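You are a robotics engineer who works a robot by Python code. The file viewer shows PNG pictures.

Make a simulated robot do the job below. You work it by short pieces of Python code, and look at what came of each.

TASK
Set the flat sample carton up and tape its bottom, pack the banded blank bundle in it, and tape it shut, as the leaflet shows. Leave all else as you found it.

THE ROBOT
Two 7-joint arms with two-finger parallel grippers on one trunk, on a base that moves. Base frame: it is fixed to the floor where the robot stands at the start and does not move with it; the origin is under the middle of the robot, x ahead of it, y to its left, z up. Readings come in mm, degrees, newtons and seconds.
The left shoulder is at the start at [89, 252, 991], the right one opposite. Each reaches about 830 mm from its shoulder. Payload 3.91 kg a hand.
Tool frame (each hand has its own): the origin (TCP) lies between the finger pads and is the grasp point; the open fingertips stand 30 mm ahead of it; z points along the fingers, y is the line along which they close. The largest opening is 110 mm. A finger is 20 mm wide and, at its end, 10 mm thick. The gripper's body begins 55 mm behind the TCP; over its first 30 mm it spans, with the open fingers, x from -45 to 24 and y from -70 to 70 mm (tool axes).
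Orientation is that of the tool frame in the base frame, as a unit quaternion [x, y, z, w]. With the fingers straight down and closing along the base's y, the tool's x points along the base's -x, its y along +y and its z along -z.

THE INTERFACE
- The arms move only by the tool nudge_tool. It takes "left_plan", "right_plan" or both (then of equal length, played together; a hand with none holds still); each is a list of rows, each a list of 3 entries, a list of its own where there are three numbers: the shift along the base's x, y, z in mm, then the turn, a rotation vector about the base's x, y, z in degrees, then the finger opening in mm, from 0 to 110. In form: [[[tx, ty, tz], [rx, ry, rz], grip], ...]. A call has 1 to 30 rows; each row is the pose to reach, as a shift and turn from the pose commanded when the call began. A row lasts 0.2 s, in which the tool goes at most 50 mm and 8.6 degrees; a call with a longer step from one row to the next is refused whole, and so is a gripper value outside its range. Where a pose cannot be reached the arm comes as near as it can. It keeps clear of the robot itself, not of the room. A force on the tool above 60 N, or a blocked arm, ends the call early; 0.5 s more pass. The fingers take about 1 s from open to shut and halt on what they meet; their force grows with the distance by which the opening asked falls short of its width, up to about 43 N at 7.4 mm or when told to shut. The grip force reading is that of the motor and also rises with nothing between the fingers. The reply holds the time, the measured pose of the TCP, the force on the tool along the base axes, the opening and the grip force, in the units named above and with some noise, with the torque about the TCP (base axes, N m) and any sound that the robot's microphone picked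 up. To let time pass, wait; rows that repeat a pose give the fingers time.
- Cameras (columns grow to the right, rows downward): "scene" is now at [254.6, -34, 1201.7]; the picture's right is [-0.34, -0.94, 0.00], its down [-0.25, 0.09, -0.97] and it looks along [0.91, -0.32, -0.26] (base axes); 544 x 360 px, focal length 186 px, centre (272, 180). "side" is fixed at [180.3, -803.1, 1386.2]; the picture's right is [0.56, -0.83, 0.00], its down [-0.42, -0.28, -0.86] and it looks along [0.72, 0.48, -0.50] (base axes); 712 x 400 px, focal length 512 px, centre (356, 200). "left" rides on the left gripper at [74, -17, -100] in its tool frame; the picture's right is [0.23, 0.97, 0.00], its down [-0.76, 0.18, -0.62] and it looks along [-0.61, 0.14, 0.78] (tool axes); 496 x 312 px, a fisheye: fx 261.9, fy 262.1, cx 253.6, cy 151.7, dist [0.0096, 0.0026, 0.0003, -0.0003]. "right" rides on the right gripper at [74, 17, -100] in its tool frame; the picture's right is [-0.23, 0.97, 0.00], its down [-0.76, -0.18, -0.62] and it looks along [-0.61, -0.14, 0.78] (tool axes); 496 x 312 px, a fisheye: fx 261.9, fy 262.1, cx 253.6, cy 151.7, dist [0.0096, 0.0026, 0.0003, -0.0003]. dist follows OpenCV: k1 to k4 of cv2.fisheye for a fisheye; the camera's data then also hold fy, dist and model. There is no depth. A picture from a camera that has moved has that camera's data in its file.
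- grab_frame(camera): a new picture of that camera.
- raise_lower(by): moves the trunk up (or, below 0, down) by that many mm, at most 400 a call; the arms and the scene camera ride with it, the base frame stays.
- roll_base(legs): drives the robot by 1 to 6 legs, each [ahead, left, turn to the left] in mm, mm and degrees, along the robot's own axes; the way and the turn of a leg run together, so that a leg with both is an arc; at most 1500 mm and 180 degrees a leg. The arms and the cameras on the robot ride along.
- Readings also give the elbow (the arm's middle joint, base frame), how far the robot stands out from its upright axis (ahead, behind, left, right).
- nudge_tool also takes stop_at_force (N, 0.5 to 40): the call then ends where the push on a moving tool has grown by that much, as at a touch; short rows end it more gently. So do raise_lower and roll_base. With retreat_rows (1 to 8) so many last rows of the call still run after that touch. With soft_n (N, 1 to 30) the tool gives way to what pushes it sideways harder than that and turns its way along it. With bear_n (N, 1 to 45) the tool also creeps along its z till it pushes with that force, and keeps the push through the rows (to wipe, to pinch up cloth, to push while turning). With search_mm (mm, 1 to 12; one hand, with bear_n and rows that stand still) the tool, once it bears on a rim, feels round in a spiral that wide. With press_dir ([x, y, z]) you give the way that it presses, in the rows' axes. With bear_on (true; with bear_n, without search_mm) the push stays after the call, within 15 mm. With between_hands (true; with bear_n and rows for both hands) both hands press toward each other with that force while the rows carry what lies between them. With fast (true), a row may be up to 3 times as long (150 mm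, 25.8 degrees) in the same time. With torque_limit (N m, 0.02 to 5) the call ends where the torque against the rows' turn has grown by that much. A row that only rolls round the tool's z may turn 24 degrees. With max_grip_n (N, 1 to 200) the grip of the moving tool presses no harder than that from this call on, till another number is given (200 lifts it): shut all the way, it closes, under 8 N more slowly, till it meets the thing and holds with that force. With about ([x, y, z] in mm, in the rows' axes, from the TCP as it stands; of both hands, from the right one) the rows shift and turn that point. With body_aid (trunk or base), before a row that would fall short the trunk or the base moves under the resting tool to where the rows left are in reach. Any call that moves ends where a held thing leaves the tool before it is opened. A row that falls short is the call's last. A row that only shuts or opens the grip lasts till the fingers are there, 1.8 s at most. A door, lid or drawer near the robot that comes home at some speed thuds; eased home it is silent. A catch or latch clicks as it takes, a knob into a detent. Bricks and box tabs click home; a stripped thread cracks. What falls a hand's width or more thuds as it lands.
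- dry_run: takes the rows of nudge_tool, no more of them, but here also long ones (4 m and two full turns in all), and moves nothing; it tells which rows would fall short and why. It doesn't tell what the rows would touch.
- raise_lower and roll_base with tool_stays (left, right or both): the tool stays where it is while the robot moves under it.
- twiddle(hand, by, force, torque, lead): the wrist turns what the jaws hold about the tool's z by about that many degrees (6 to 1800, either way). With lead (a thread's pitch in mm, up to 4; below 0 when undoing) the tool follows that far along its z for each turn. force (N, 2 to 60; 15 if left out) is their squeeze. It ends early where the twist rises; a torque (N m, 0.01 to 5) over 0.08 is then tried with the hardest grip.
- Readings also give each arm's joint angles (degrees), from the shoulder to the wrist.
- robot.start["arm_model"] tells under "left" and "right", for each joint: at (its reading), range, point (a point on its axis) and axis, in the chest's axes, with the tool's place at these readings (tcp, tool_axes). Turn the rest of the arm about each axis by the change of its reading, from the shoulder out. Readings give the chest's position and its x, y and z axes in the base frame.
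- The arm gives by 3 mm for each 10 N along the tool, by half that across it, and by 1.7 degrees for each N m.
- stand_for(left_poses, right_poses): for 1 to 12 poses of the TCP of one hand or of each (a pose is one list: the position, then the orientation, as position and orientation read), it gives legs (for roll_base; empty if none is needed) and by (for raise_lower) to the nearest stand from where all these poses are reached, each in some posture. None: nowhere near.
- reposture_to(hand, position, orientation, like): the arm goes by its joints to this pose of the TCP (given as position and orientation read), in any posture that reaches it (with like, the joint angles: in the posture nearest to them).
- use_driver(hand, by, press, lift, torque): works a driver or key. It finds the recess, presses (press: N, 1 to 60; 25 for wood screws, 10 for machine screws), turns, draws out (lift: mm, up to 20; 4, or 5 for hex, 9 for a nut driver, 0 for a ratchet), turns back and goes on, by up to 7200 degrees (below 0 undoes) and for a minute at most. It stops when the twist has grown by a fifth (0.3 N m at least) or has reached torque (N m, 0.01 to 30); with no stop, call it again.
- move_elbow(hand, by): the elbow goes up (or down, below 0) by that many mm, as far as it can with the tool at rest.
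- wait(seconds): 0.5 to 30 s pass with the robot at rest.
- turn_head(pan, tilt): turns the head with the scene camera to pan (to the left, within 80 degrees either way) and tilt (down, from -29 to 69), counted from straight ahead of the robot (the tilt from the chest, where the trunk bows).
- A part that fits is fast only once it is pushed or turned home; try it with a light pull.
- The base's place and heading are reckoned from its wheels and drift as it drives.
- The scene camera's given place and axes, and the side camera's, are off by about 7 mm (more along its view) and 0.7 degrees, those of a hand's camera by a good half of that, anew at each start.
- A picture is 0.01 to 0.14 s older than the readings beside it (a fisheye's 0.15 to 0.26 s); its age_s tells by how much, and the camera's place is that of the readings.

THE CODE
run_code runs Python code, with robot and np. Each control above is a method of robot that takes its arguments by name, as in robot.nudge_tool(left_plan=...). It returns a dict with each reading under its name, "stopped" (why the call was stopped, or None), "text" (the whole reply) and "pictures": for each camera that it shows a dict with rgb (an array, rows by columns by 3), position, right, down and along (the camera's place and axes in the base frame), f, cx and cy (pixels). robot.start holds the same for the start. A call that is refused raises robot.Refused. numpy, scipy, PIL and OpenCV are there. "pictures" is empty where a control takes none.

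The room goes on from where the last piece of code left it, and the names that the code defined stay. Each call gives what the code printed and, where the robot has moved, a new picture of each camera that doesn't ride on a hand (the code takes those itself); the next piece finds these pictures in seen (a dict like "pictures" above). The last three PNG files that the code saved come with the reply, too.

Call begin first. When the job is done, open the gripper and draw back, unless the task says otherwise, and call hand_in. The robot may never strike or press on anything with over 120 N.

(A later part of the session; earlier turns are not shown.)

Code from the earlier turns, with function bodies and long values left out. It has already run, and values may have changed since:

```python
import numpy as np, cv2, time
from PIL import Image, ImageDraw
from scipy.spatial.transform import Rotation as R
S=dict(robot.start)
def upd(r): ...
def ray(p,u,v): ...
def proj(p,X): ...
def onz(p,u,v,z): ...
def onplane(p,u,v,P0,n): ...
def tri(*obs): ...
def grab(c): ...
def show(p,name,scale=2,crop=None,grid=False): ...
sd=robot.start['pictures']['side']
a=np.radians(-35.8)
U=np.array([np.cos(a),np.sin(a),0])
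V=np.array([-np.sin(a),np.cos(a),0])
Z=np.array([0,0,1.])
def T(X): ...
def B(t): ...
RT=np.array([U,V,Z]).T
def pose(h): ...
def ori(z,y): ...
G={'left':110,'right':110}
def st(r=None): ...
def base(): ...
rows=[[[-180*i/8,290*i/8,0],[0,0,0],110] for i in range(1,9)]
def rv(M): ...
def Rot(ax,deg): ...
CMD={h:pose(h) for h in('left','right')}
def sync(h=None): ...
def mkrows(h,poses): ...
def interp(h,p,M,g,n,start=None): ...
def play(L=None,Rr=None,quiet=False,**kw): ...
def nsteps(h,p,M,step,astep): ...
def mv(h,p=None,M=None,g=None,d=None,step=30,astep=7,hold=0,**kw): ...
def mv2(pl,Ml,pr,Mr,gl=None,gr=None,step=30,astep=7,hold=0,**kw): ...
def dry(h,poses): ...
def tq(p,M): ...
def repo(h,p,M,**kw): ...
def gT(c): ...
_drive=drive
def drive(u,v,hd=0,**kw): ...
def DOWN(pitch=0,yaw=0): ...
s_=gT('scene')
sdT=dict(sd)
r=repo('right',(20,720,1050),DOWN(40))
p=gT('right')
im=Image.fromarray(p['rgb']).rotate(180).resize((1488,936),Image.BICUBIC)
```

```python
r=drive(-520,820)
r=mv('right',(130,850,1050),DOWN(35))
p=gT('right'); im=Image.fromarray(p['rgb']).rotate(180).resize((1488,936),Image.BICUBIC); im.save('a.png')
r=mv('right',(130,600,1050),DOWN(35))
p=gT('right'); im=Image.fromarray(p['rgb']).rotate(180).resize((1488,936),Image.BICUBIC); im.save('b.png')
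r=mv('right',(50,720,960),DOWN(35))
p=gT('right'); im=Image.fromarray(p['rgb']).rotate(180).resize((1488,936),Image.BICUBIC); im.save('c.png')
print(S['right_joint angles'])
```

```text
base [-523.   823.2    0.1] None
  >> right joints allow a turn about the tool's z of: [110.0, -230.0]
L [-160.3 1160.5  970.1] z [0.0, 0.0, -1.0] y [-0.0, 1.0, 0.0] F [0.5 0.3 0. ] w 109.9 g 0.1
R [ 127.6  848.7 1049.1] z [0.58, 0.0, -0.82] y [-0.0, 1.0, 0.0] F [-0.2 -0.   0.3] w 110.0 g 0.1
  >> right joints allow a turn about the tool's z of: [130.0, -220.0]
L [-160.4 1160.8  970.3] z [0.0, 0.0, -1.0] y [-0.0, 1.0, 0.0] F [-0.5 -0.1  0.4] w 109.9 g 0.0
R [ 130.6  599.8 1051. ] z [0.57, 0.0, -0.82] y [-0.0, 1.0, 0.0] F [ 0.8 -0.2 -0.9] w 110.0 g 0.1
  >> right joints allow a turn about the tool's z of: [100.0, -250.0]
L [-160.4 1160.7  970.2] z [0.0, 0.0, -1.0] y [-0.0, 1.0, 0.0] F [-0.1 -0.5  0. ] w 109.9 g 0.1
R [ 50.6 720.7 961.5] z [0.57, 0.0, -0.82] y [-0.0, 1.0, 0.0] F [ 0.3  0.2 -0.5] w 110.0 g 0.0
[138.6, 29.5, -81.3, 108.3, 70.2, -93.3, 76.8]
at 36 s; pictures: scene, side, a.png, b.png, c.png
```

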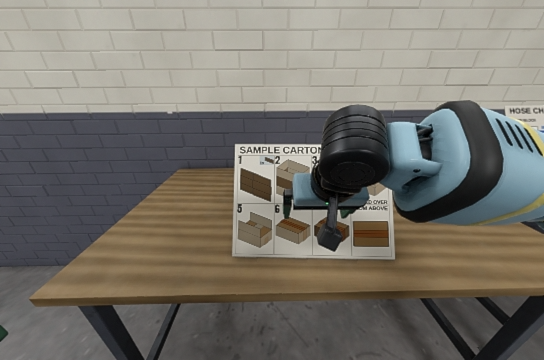

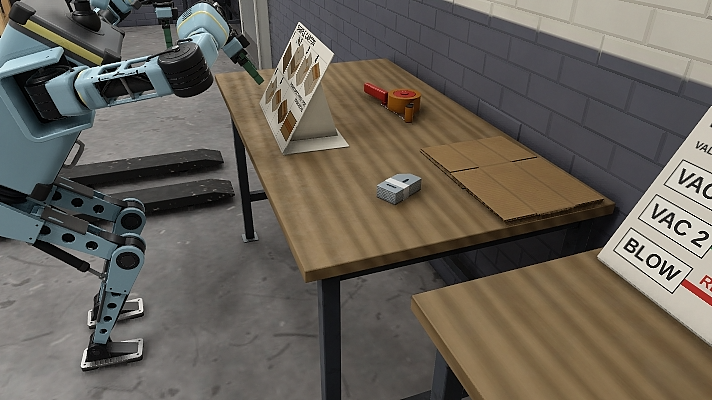

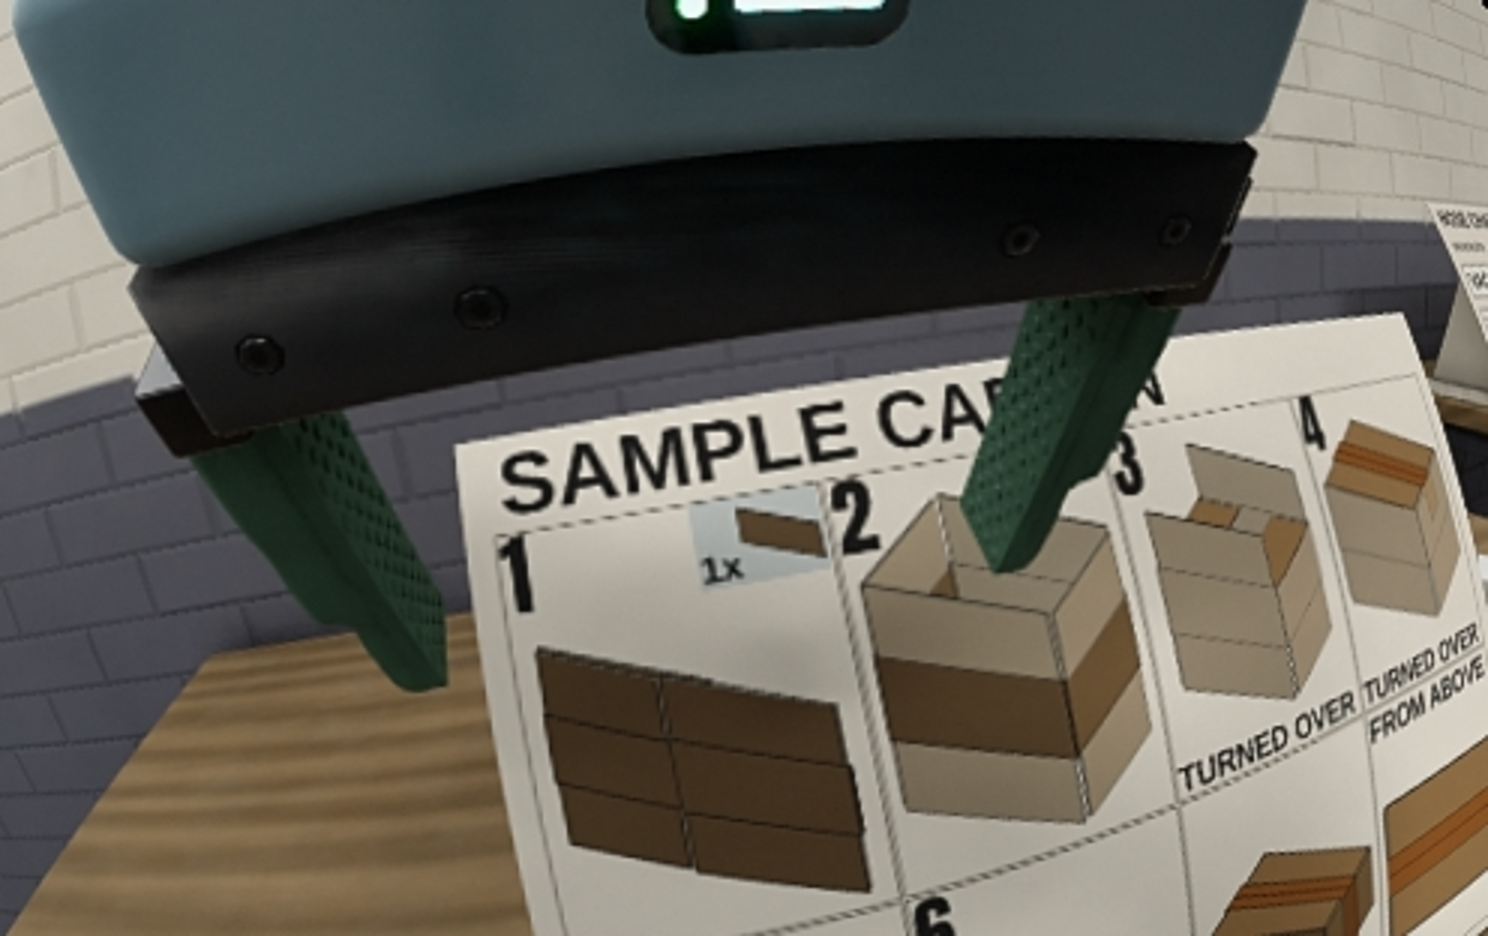

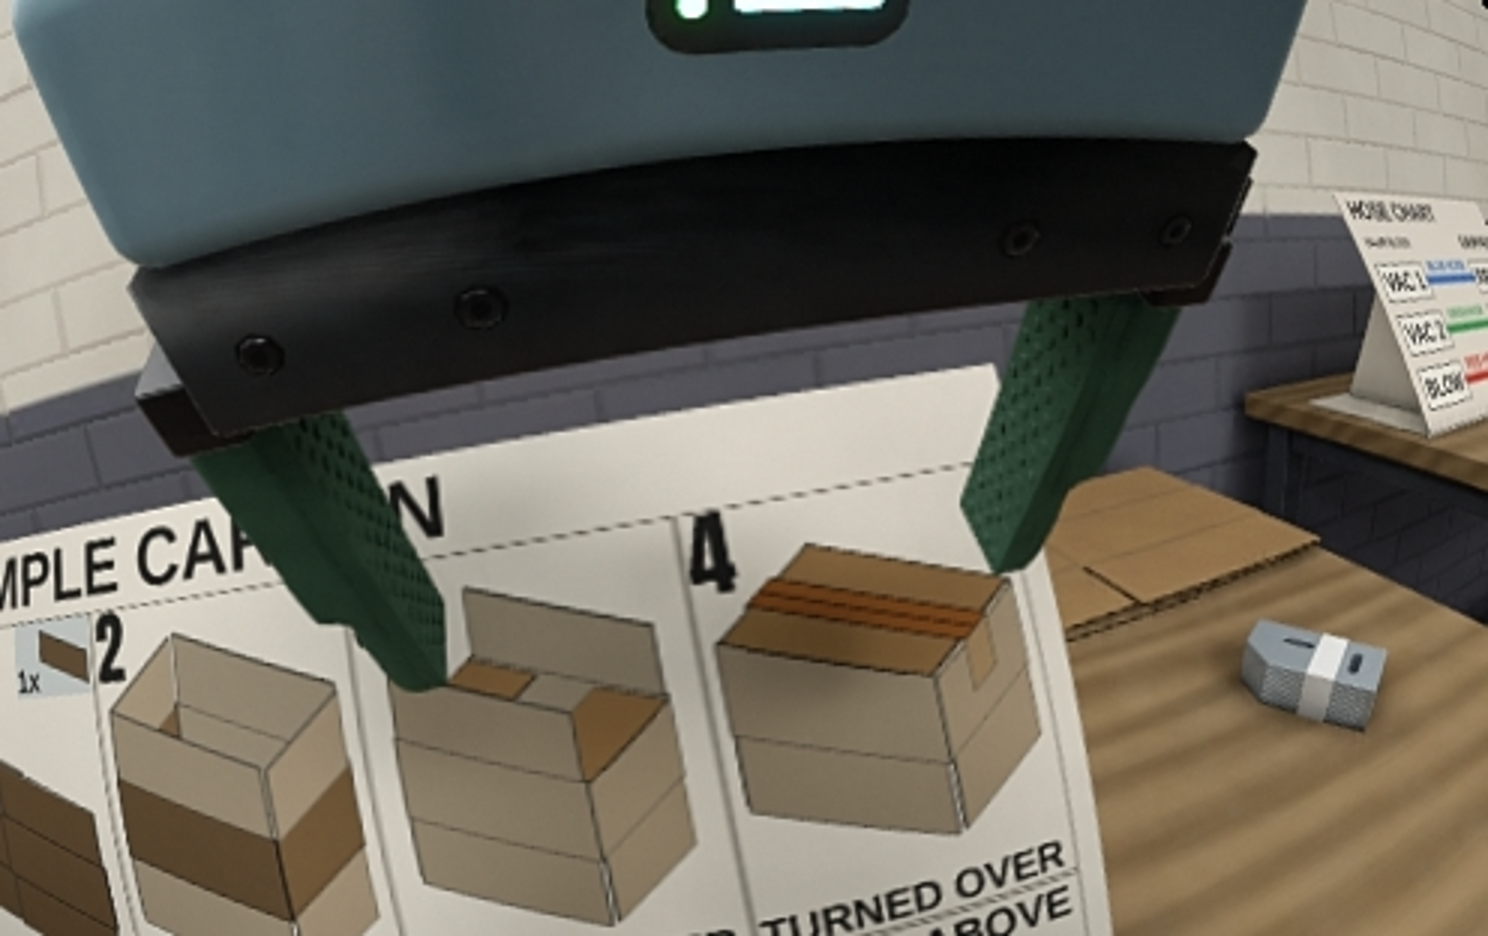

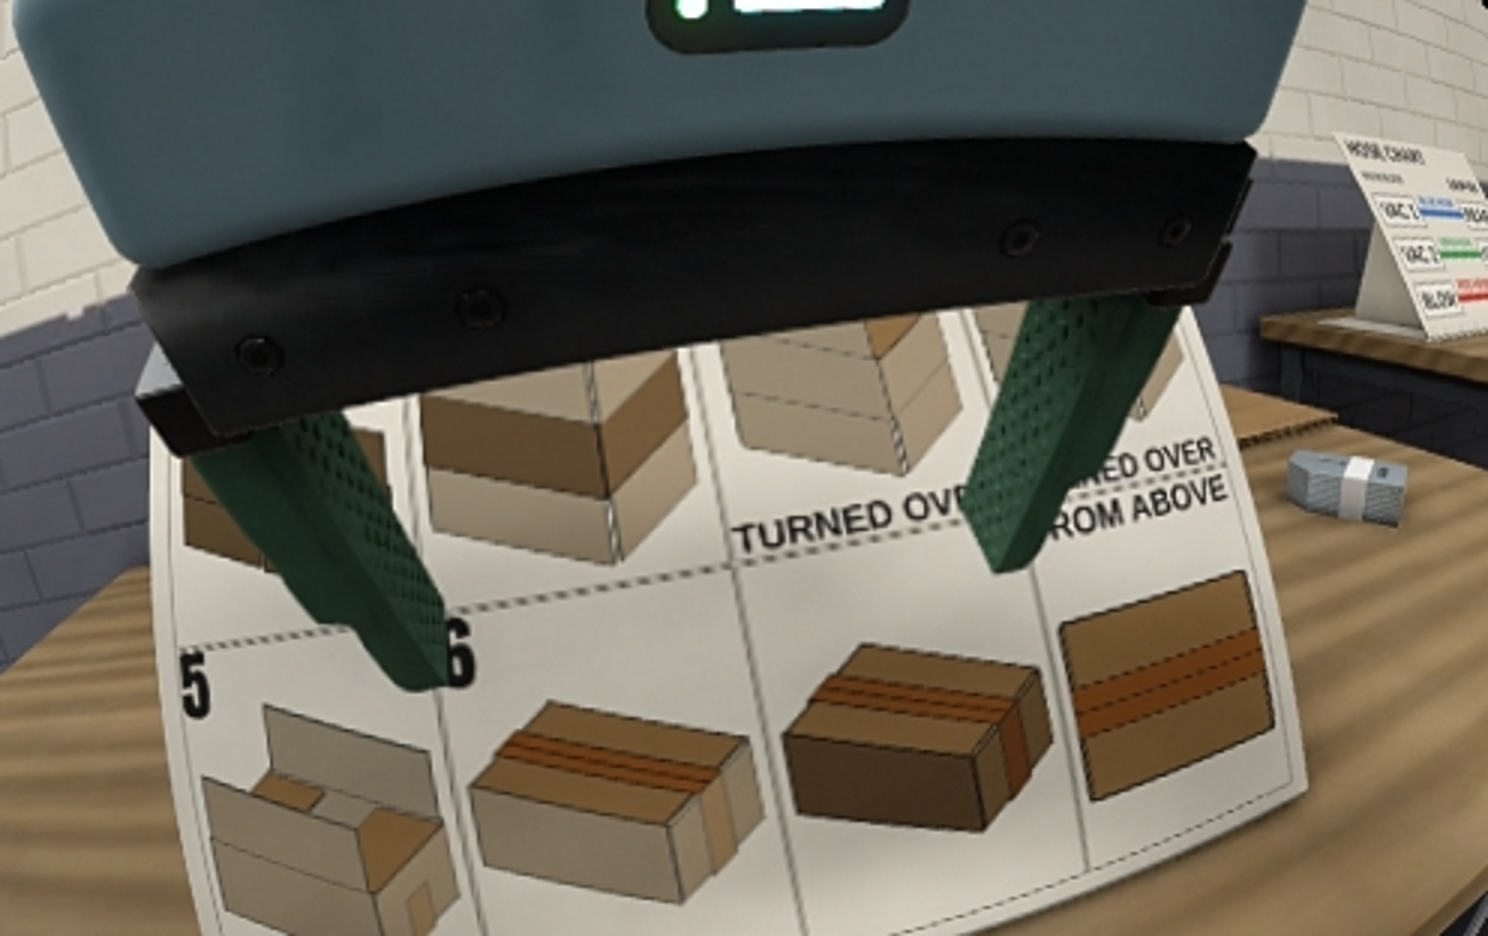

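```python
r=mv('right',(-100,560,1050),DOWN(20))
r=upd(robot.raise_lower(by=150)); sync(); st(r); print(S['chest position'],S['chest axes'],S['stands out'])
r=drive(-450,260)
upd(robot.turn_head(pan=10,tilt=35)); st()
show(gT('scene'),'a.png',3)
print(S['left_joint angles'],S['right_joint angles'])
```

```text
>> right joints allow a turn about the tool's z of: [100.0, -240.0]
L [-160.4 1160.8  970.1] z [0.0, 0.0, -1.0] y [-0.0, 1.0, 0.0] F [ 0.1  0.5 -0.3] w 109.9 g 0.1
R [ -98.9  561.1 1052.4] z [0.34, 0.0, -0.94] y [0.0, 1.0, 0.0] F [-0.3  0.3 -0.4] w 110.0 g 0.0
L [-159.1 1161.1 1118.7] z [0.0, 0.0, -1.0] y [-0.0, 1.0, 0.0] F [-1.   0.3 -0.1] w 109.9 g 0.1
R [ -99.9  559.4 1200.1] z [0.34, 0.0, -0.94] y [0.0, 1.0, 0.0] F [-0.3  0.1  0.2] w 110.0 g 0.0
[857.5, 643.4, 1141.2] [[0.7217, -0.5205, -0.4563], [0.5849, 0.8111, 0.0], [0.3701, -0.2669, 0.8898]] [445.0, 293.0, 632.0, 576.0]
base [-452.1  266.2    0.3] None
L [ -92.3  609.9 1118.9] z [0.0, 0.0, -1.0] y [-0.01, 1.0, 0.0] F [-0.2 -0.5  0.8] w 109.9 g 0.0
R [ -26.3   10.1 1200.5] z [0.34, 0.0, -0.94] y [-0.01, 1.0, 0.0] F [ 0.6 -0.2  0.6] w 110.0 g 0.1
[128.1, 71.6, -67.1, 123.5, 112.8, -115.0, 57.8] [132.6, 52.5, -59.5, 117.5, 100.8, -115.1, 66.8]
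at 47 s; pictures: scene, side, a.png
```

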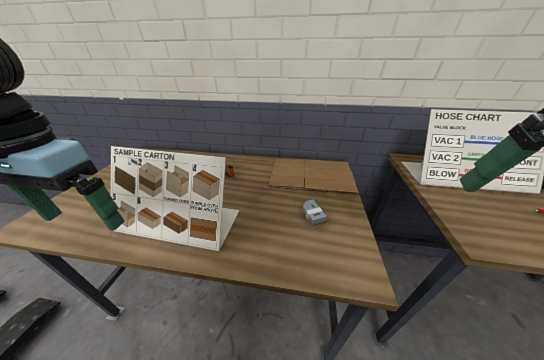

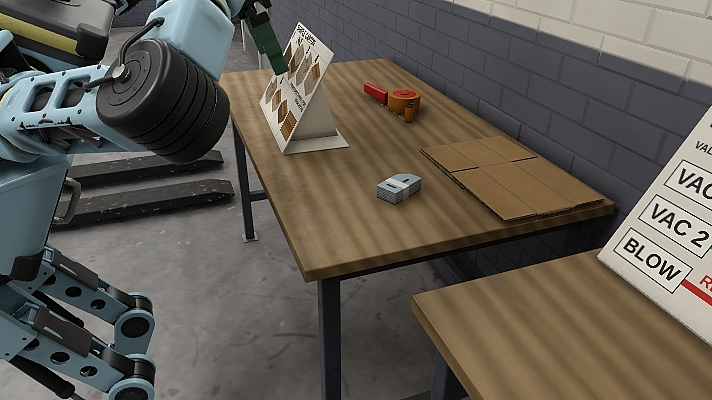

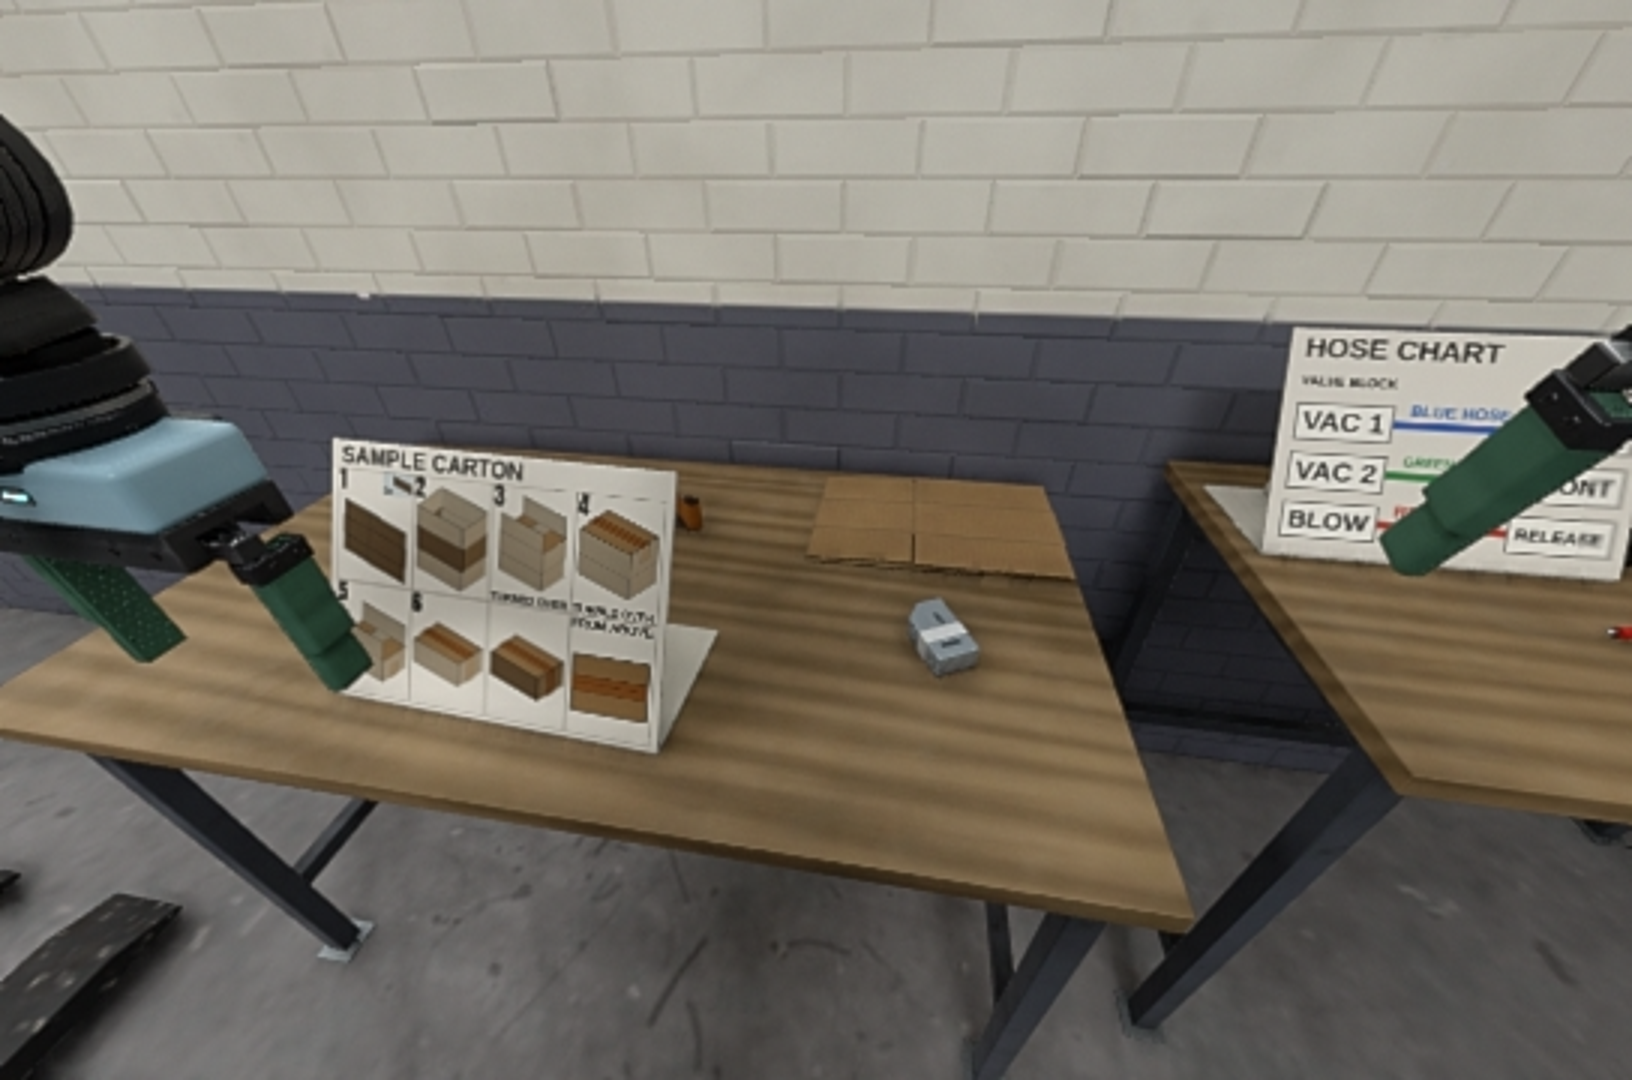

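```python
from scipy.optimize import least_squares
AM=robot.start['arm_model']
def chest():
    return T(S['chest position']), RT.T@np.array(S['chest axes']).T
def fk(h,q,ch=None,full=False):
    m=AM[h]; Rm=np.eye(3); t=np.zeros(3); pts=[]
    for i in range(7):
        p=np.array(m['point'][i]); ax=np.array(m['axis'][i]); pts.append(Rm@p+t)
        Ri=R.from_rotvec(ax/np.linalg.norm(ax)*np.radians(q[i]-m['at'][i])).as_matrix()
        t=t+Rm@(p-Ri@p); Rm=Rm@Ri
    P=Rm@np.array(m['tcp'])+t; M=Rm@np.array(m['tool_axes']).T
    c,C=ch if ch else chest()
    if full: return c+C@P, C@M, [c+C@x for x in pts]
    return c+C@P, C@M
for h in('left','right'):
    P,M,pts=fk(h,S[h+'_joint angles'],full=True); p,M0=pose(h); print(P-p,rv(M@M0.T)); print(np.array(pts), T(S[h+'_elbow']))
    print([np.round(M.T@(x-P)) for x in pts[4:]])
def ik(h,p,M,q0,ch=None,w=0.02,margin=2):
    ch=ch or chest(); rg=np.array(AM[h]['range']); lo,hi=rg[:,0]+margin,rg[:,1]-margin; q0=np.clip(q0,lo+1e-3,hi-1e-3)
    def f(q):
        P,Mq=fk(h,q,ch); return np.r_[P-p,5*rv(Mq@M.T),w*(q-q0)]
    s=least_squares(f,q0,bounds=(lo,hi),max_nfev=60); e=f(s.x)
    return s.x,np.linalg.norm(e[:3]),np.linalg.norm(e[3:6])/5
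def iks(h,p,M,ch=None,n=14,seed=0):
    rg=np.array(AM[h]['range']); rs=np.random.RandomState(seed); out=[]
    for i in range(n):
        q,e,ea=ik(h,np.array(p,float),M,rs.uniform(rg[:,0],rg[:,1]),ch)
        if e<2 and ea<1:
            mg=np.min(np.minimum(q-rg[:,0],rg[:,1]-q)); el=fk(h,q,ch,True)[2][3]
            out.append((mg,q,el))
    return sorted(out,key=lambda x:-x[0])
t0=time.time()
for o in iks('left',(100,500,1100),DOWN(20)): print(np.round(o[0]),o[1],o[2])
print(time.time()-t0, chest())
```

```text
[0.4 0.3 0.4] [-0.1  0.1 -0. ]
[[-386.9  447.4 1132.1]
 [-387.4  517.4 1132.1]
 [-357.2  612.4 1138.1]
 [-263.1  825.5 1168.5]
 [-194.5  769.6 1220.8]
 [ -92.3  610.3 1309.3]
 [ -92.2  610.3 1254.3]] [-266.1  824.3 1171.2]
[array([ 101.,  160., -102.]), array([  -0.,   -0., -190.]), array([  -0.,   -0., -135.])]
[ 0.3 -0.6  0.3] [-0.1 -0.1  0. ]
[[-384.1   83.5 1132.1]
 [-383.6   13.5 1132.1]
 [-324.4  -65.3 1148.3]
 [-170.7 -233.2 1206.1]
 [-129.3 -165.  1270.9]
 [ -90.2    9.  1379.6]
 [ -71.6    9.2 1327.9]] [-171.5 -233.9 1206.9]
[array([  74., -174., -101.]), array([   0.,    0., -190.]), array([   0.,    0., -135.])]
23.0 [ 133.2   46.   -85.9  102.6  -92.3   91.7 -124. ] [-146.9  737.9 1204. ]
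2.0 [ -10.7  145.    43.6  102.6  -67.2   60.7 -129.7] [-197.1  692.9 1343.3]
2.0 [ -10.7  145.    43.6  102.6  -67.2   60.7 -129.7] [-197.   692.9 1343.3]
2.0 [ 107.8   38.4  -50.7  102.6   70.7 -113.    51.9] [-114.2  708.1 1106.2]
2.0 [ 107.8   38.4  -50.7  102.6 -109.3  113.  -128.1] [-114.2  708.  1106.1]
2.0 [ 107.8   38.4  -50.7  102.6   70.7 -113.    51.9] [-114.2  708.1 1106.2]
2.0 [ 107.8   38.4  -50.7  102.6 -109.3  113.  -128.1] [-114.2  708.  1106.1]
2.1994788646698 (array([-403.3,  265.3, 1141.2]), array([[ 0.9, -0. ,  0.5],
       [ 0. ,  1. ,  0. ],
       [-0.5,  0. ,  0.9]]))
at 47 s; pictures: none, as the robot has not moved
```

```python
r=upd(robot.raise_lower(by=60)); sync(); st(r); print(chest(),S['trunk travel left (down, up)'])
r=drive(-260,260)
st(r)
print(dry('right',[((330,200,1080),DOWN(10))]))
r=mv('right',(330,200,1080),DOWN(10))
pR=gT('right'); show(pR,'a.png',3,grid=True)
print(S['left_joint angles'],S['right_joint angles'])
```

```text
L [ -92.8  610.4 1178.5] z [-0.0, -0.0, -1.0] y [-0.01, 1.0, -0.0] F [-0.5  0.6  0.1] w 109.9 g 0.1
R [ -25.9    9.8 1259.2] z [0.33, 0.0, -0.94] y [-0.0, 1.0, 0.0] F [0.2 0.3 1.4] w 110.0 g 0.1
(array([-425. ,  264.7, 1207.5]), array([[ 0.9, -0. ,  0.3],
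       [ 0. ,  1. ,  0. ],
       [-0.3,  0. ,  0.9]])) [-456.0, 58.0]
base [-264.   257.4    0.3] None
L [  94.   604.  1180.2] z [0.0, -0.0, -1.0] y [-0.0, 1.0, -0.0] F [-1.2 -0.6  1.2] w 109.9 g 0.0
R [ 159.3    2.2 1262.9] z [0.34, 0.0, -0.94] y [-0.0, 1.0, 0.0] F [1.  0.7 0.1] w 110.0 g 0.1
every row is in reach
  >> right joints allow a turn about the tool's z of: [110.0, -230.0]
L [  94.5  603.4 1179.9] z [0.0, -0.0, -1.0] y [-0.0, 1.0, -0.0] F [ 0.3 -0.1 -0.9] w 109.9 g 0.0
R [ 331.   200.5 1076.6] z [0.17, -0.0, -0.98] y [0.0, 1.0, -0.0] F [ 0.   0.3 -0.5] w 110.0 g 0.1
[115.8, 69.5, -64.8, 120.6, 109.0, -115.0, 56.0] [113.5, 13.8, -85.3, 71.2, 83.5, -91.4, 57.5]
at 53 s; pictures: scene, side, a.png
```

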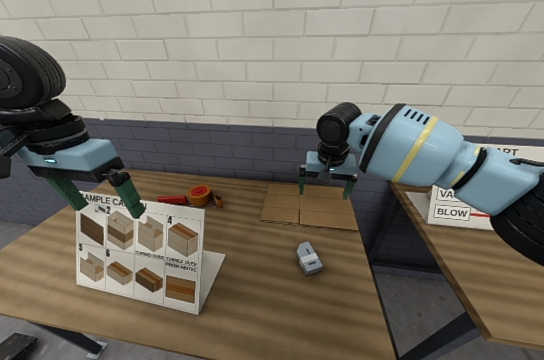

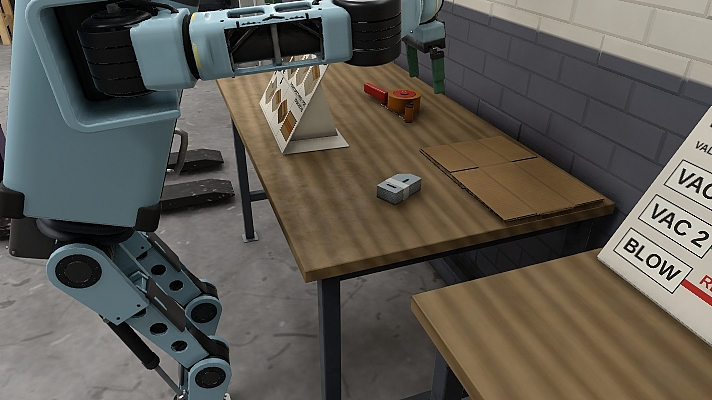

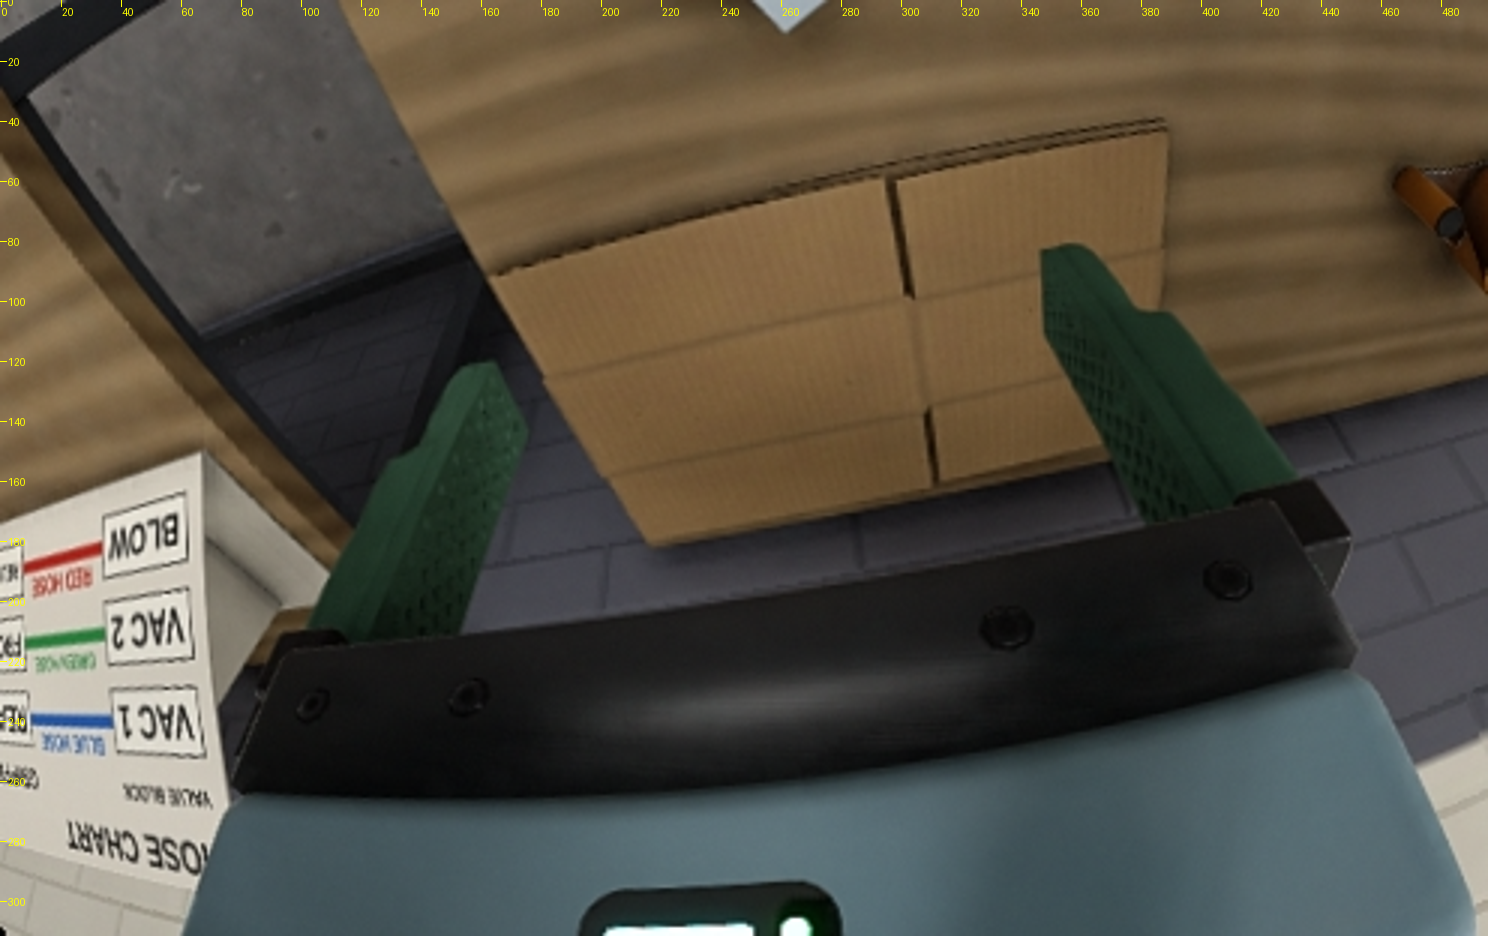

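```python
def projN(p,X):
    d=X-p['position']; x,y,z=d@p['right'],d@p['down'],d@p['along']
    if p.get('model')=='fisheye':
        r=np.maximum(np.hypot(x,y),1e-9); th=np.arctan2(r,z); k=p['dist']
        td=th*(1+k[0]*th**2+k[1]*th**4+k[2]*th**6+k[3]*th**8)
        return p['cx']+p['f']*td*x/r,p['cy']+p['fy']*td*y/r
    z=np.where(z>1,z,np.nan)
    return p['cx']+p['f']*x/z,p['cy']+p['f']*y/z
OFF=0.5
def rect(p,O,ex,ey,xr,yr,s=2,name=None,gs=50,lines=True):
    # picture right = ex from xr[0] to xr[1]; picture down = ey from yr[0] to yr[1]
    nx=int(abs(xr[1]-xr[0])*s); ny=int(abs(yr[1]-yr[0])*s)
    xs=np.linspace(*xr,nx); ys=np.linspace(*yr,ny); XX,YY=np.meshgrid(xs,ys)
    P=np.array(O,float)+XX[...,None]*np.array(ex,float)+YY[...,None]*np.array(ey,float)
    mu,mv_=projN(p,P); im=cv2.remap(p['rgb'],np.nan_to_num(mu-OFF,nan=-9).astype('f4'),np.nan_to_num(mv_-OFF,nan=-9).astype('f4'),cv2.INTER_CUBIC)
    im=Image.fromarray(im); d=ImageDraw.Draw(im,'RGBA')
    for x in np.arange(np.ceil(min(xr)/gs)*gs,max(xr)+.1,gs):
        i=(x-xr[0])/(xr[1]-xr[0])*(nx-1); d.line([(i,0),(i,ny if lines else 8)],fill=(0,255,255,70)); d.text((i+2,2),str(int(x)),fill=(255,255,0,255))
    for y in np.arange(np.ceil(min(yr)/gs)*gs,max(yr)+.1,gs):
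        i=(y-yr[0])/(yr[1]-yr[0])*(ny-1); d.line([(0,i),(nx if lines else 8,i)],fill=(0,255,255,70)); d.text((2,i+1),str(int(y)),fill=(255,255,0,255))
    if name: im.save(name)
    return im
def top(p,z,ur,vr,s=2,name=None,**k): return rect(p,(0,0,z),(0,1,0),(1,0,0),(vr[1],vr[0]),(ur[1],ur[0]),s,name,**k)
r=mv('right',(150,90,900),DOWN(0),g=0)
pB=gT('right')
r=mv('right',(150,90,840))
r=mv('right',(150,90,800),step=3,stop_at_force=3)
r=mv('right',d=(0,0,120))
top(pB,790,(100,500),(-50,400),2,'a.png')
top(pR,795,(380,780),(-50,450),2,'b.png')
```

```text
>> right joints allow a turn about the tool's z of: [100.0, -250.0]
L [  94.5  603.5 1179.7] z [0.0, -0.0, -1.0] y [-0.0, 1.0, -0.0] F [-0.4 -0.   0.8] w 109.9 g 0.0
R [149.6  90.7 903. ] z [-0.0, -0.0, -1.0] y [-0.0, 1.0, -0.0] F [0.5 0.6 0.5] w 0.0 g 31.1
  >> right joints allow a turn about the tool's z of: [100.0, -250.0]
L [  94.4  603.5 1180. ] z [0.0, -0.0, -1.0] y [-0.0, 1.0, -0.0] F [ 0.2 -0.6 -0.2] w 109.9 g 0.0
R [149.1  89.3 838.7] z [-0.0, -0.0, -1.0] y [-0.0, 1.0, -0.0] F [ 0.7 -0.8  0. ] w 0.0 g 30.1
STOPPED: stopped in row 12 (right hand): the force on the tool changed by as much as was asked; the commanded pose now lies on the row's line, as far along as the tool got
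  >> right joints allow a turn about the tool's z of: [140.0, -250.0]
  >> stopped in row 12 (right hand): the force on the tool changed by as much as was asked; the commanded pose now lies on the row's line, as far along as the tool got
L [  94.3  603.5 1179.8] z [0.0, -0.0, -1.0] y [-0.0, 1.0, -0.0] F [-0.   0.6  0.1] w 109.9 g 0.1
R [150.4  88.1 809.8] z [-0.0, -0.01, -1.0] y [-0.0, 1.0, -0.01] F [ 0.5  0.6 -0.4] w 0.0 g 31.4
  >> right joints allow a turn about the tool's z of: [100.0, -240.0]
L [  94.4  603.4 1179.6] z [0.0, -0.0, -1.0] y [-0.0, 1.0, -0.0] F [-0.3  1.  -0.5] w 109.9 g 0.1
R [150.2  88.4 930.5] z [-0.0, -0.0, -1.0] y [-0.0, 1.0, -0.0] F [-0.6 -0.7  0.1] w 0.0 g 30.4
at 61 s; pictures: scene, side, a.png, b.png
```

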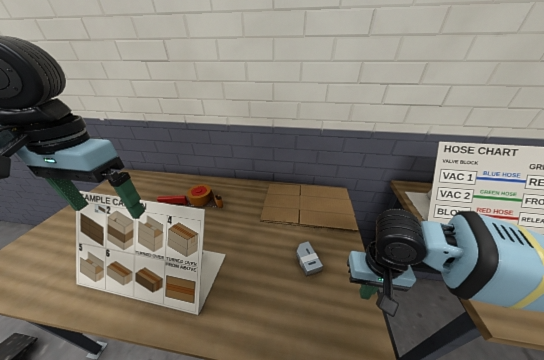

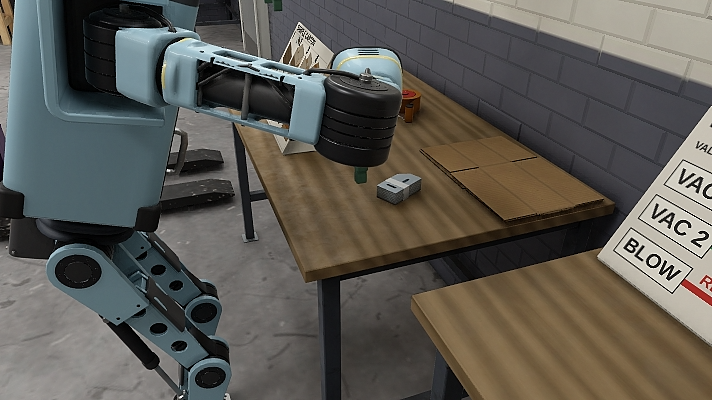

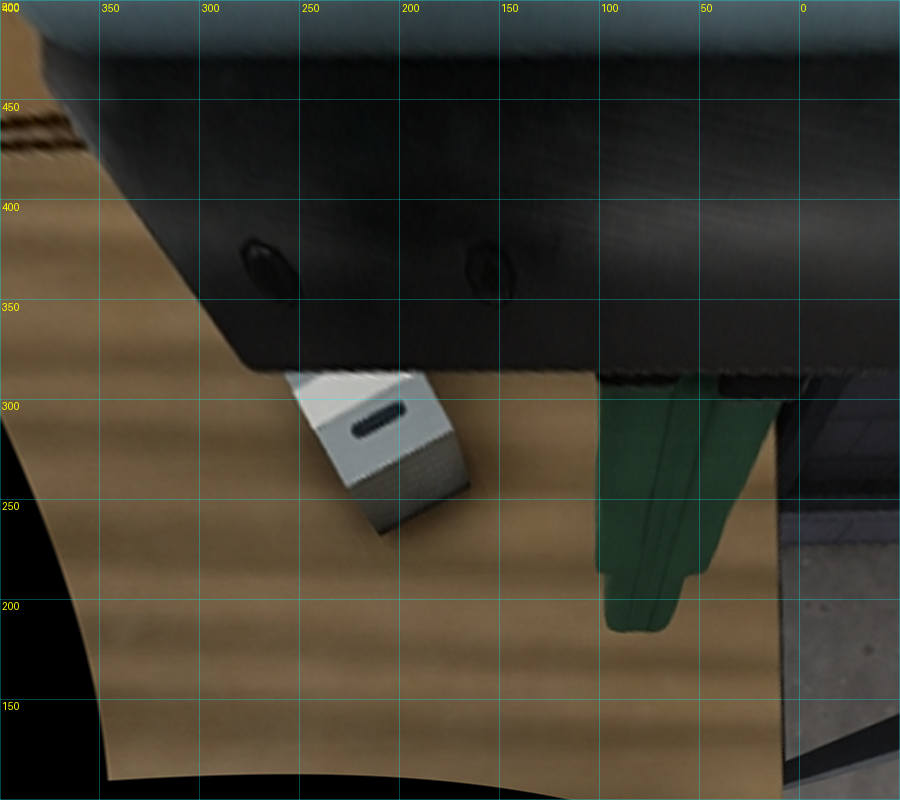

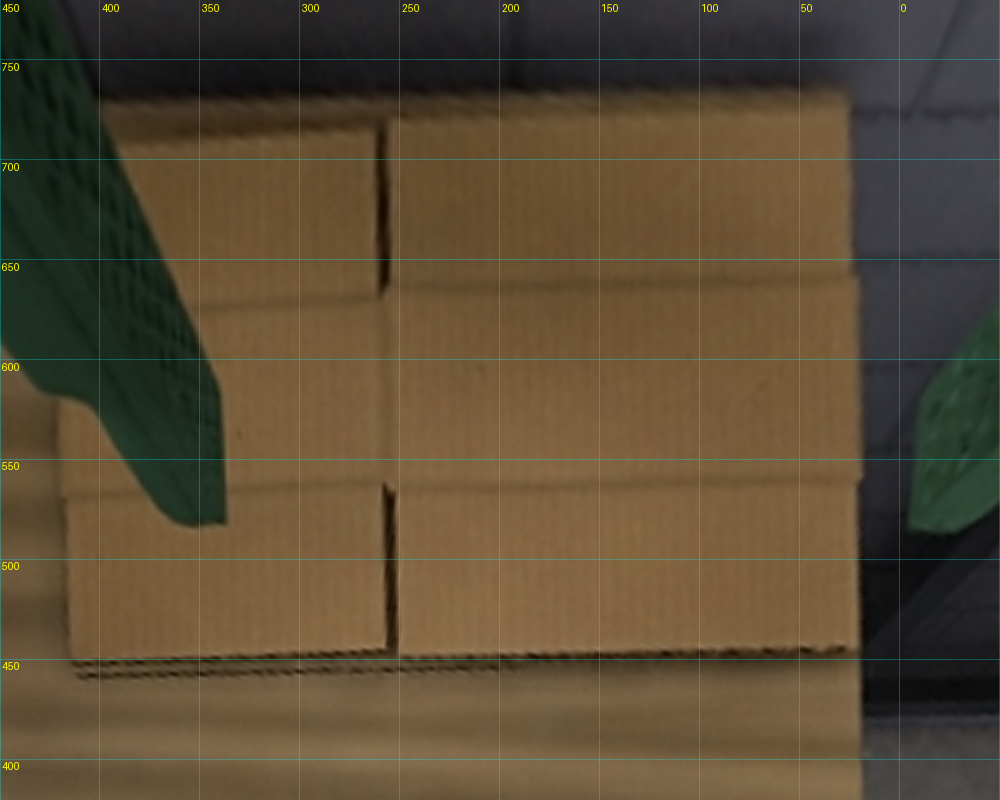

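```python
r=mv('right',(120,50,1050),g=110,quiet=True)
r=drive(-215,400)
print(dry('left',[((420,760,1130),DOWN(10))]))
r=mv('left',(420,760,1130),DOWN(10))
pL=gT('left'); im=Image.fromarray(pL['rgb']).rotate(180).resize((1488,936),Image.BICUBIC); im.save('a.png')
print(S['left_joint angles'],T(S['left_elbow']))
top(pL,810,(400,700),(600,1000),3,'b.png')
```

```text
base [-214.6  396.7    0.4] None
every row is in reach
  >> left joints allow a turn about the tool's z of: [190.0, -150.0]
L [ 418.1  758.6 1130.3] z [0.17, -0.0, -0.99] y [-0.0, 1.0, -0.0] F [-0.  -0.5  0.8] w 109.9 g 0.0
R [ 167.4  189.6 1051. ] z [0.0, 0.0, -1.0] y [-0.01, 1.0, 0.0] F [0.1 0.8 0. ] w 110.3 g 0.0
[115.2, 38.9, -78.2, 60.4, 82.7, -96.5, 20.3] [  98.1  835.9 1237. ]
at 67 s; pictures: scene, side, a.png, b.png
```

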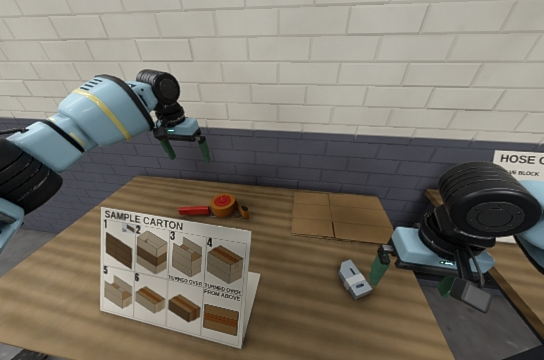

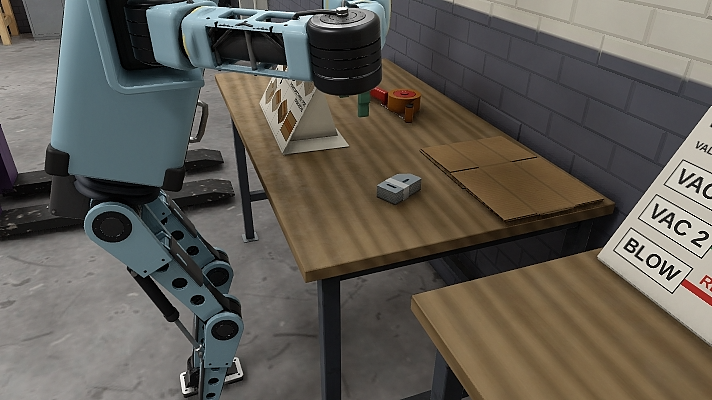

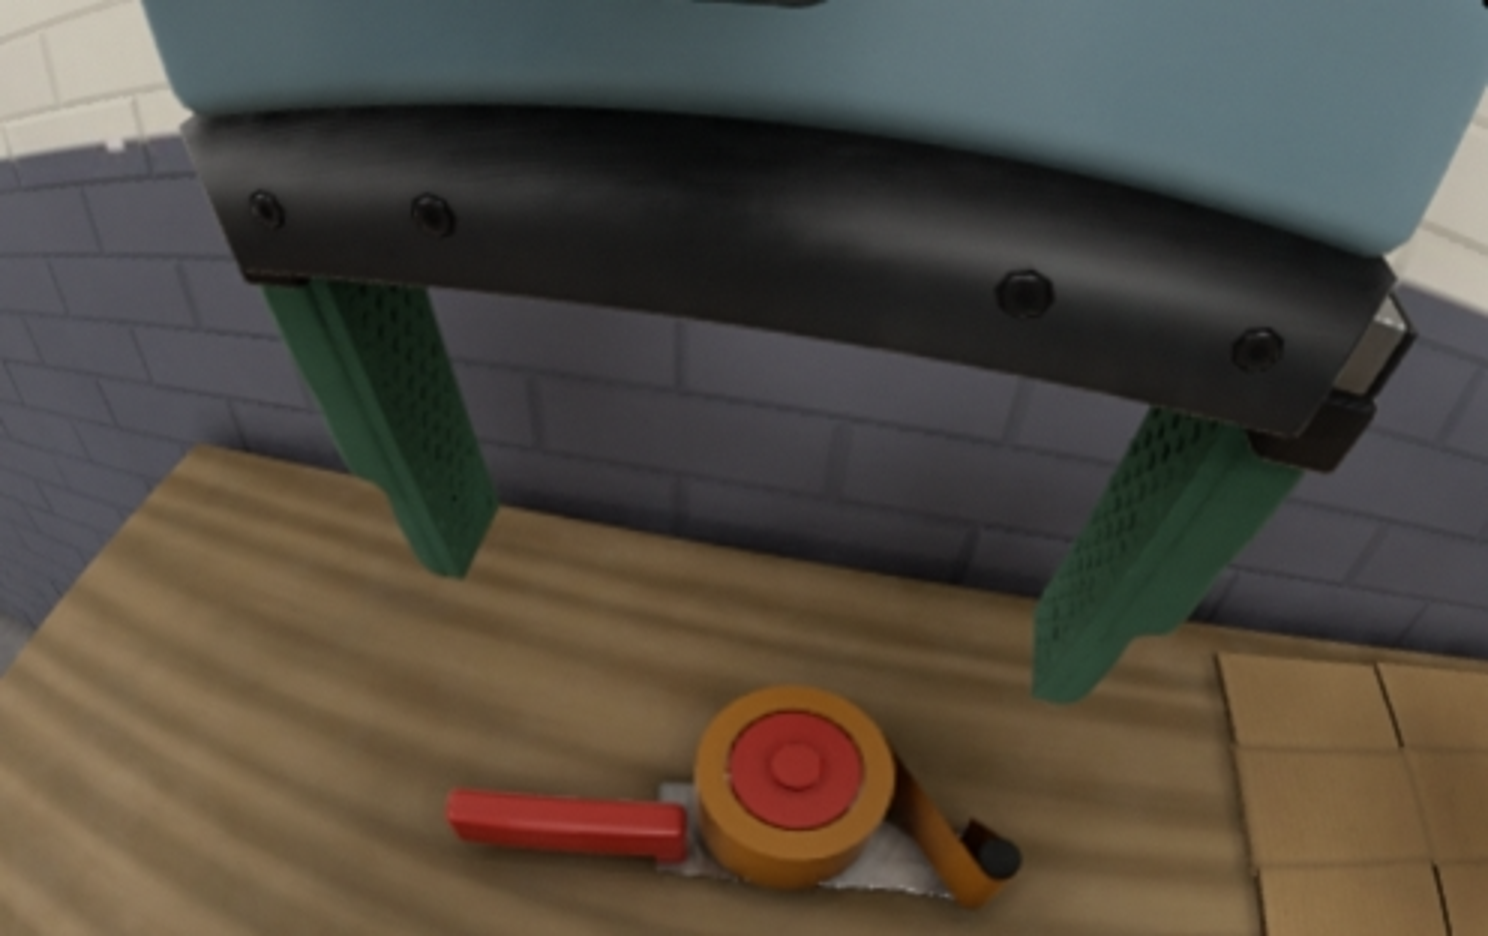

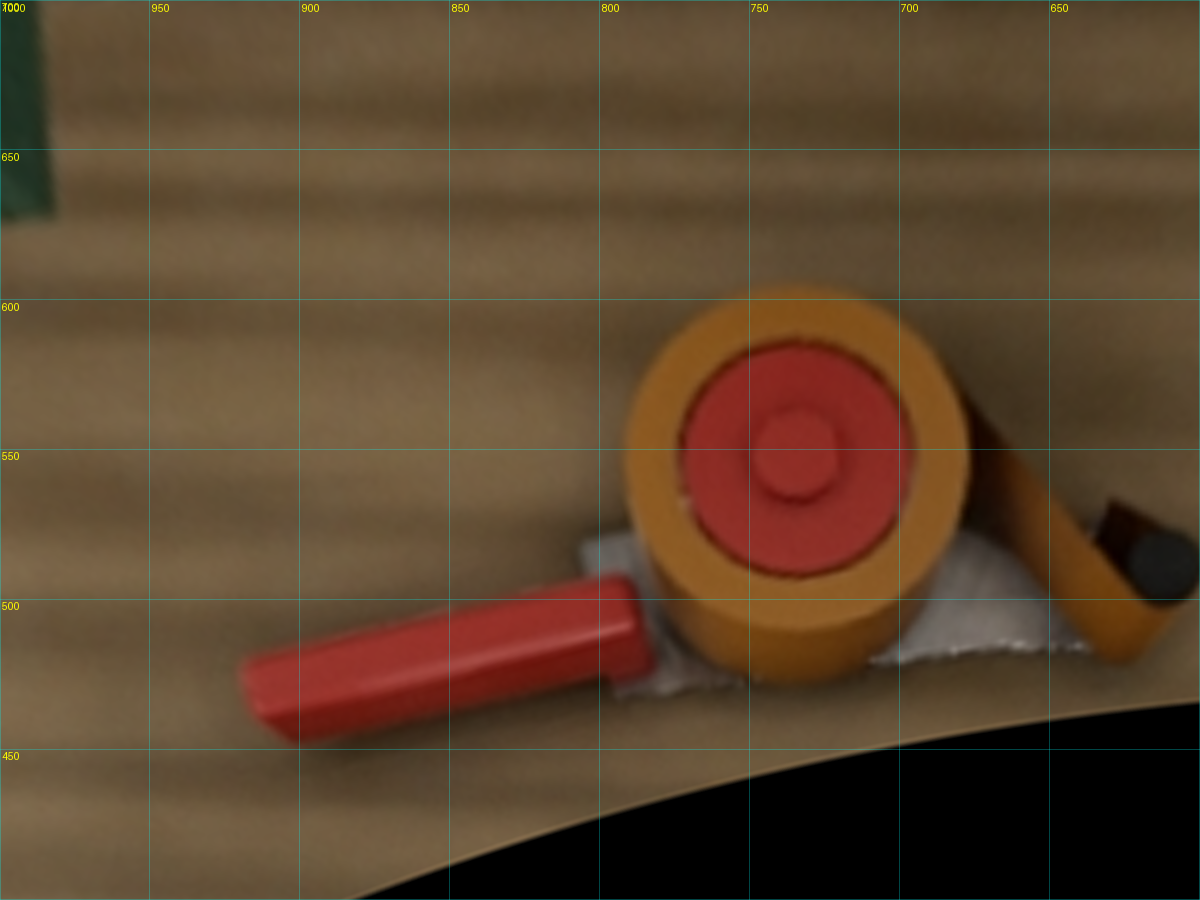

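```python
sdn=gT('side'); show(sdn,'c.png',3,(0,0,360,400),grid=True)
for px,v in [((183,175),270),((160,192),270),((207,120),400),((243,330),280),((232,275),520),((170,235),280)]:
    print(px,onplane(sdn,*px,(0,v,0),(0,1,0)))
def look(h,name,scale=3,rot=True,crop=None):
    p=gT(h); im=Image.fromarray(p['rgb'])
    if crop: im=im.crop(crop)
    if rot: im=im.rotate(180)
    im.resize((int(im.width*scale),int(im.height*scale)),Image.BICUBIC).save(name); return p
print(dry('left',[((470,640,990),DOWN(10))]))
r=mv('left',(470,640,1060),DOWN(10),quiet=True)
r=mv('left',(470,640,980),DOWN(10))
print(S['left_joint angles'],T(S['left_elbow']))
pL2=look('left','a.png')
```

```text
(183, 175) [-185.1  270.   890.4]
(160, 192) [-236.6  270.   859.5]
(207, 120) [-112.4  400.   955.2]
(243, 330) [-110.8  280.   413.8]
(232, 275) [-103.   520.   415.1]
(170, 235) [-236.2  280.   744.3]
every row is in reach
  >> left joints allow a turn about the tool's z of: [190.0, -150.0]
L [467.8 640.  980.3] z [0.17, -0.0, -0.98] y [-0.0, 1.0, -0.0] F [ 0.1  0.1 -0.2] w 109.9 g 0.0
R [ 167.4  189.6 1051.1] z [0.0, 0.0, -1.0] y [-0.01, 1.0, 0.0] F [-0.  -0.5  0.1] w 110.3 g 0.1
[103.8, 21.3, -83.1, 47.3, 78.5, -80.8, 25.6] [ 144.5  743.4 1171.6]
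at 69 s; pictures: scene, side, c.png, a.png
```

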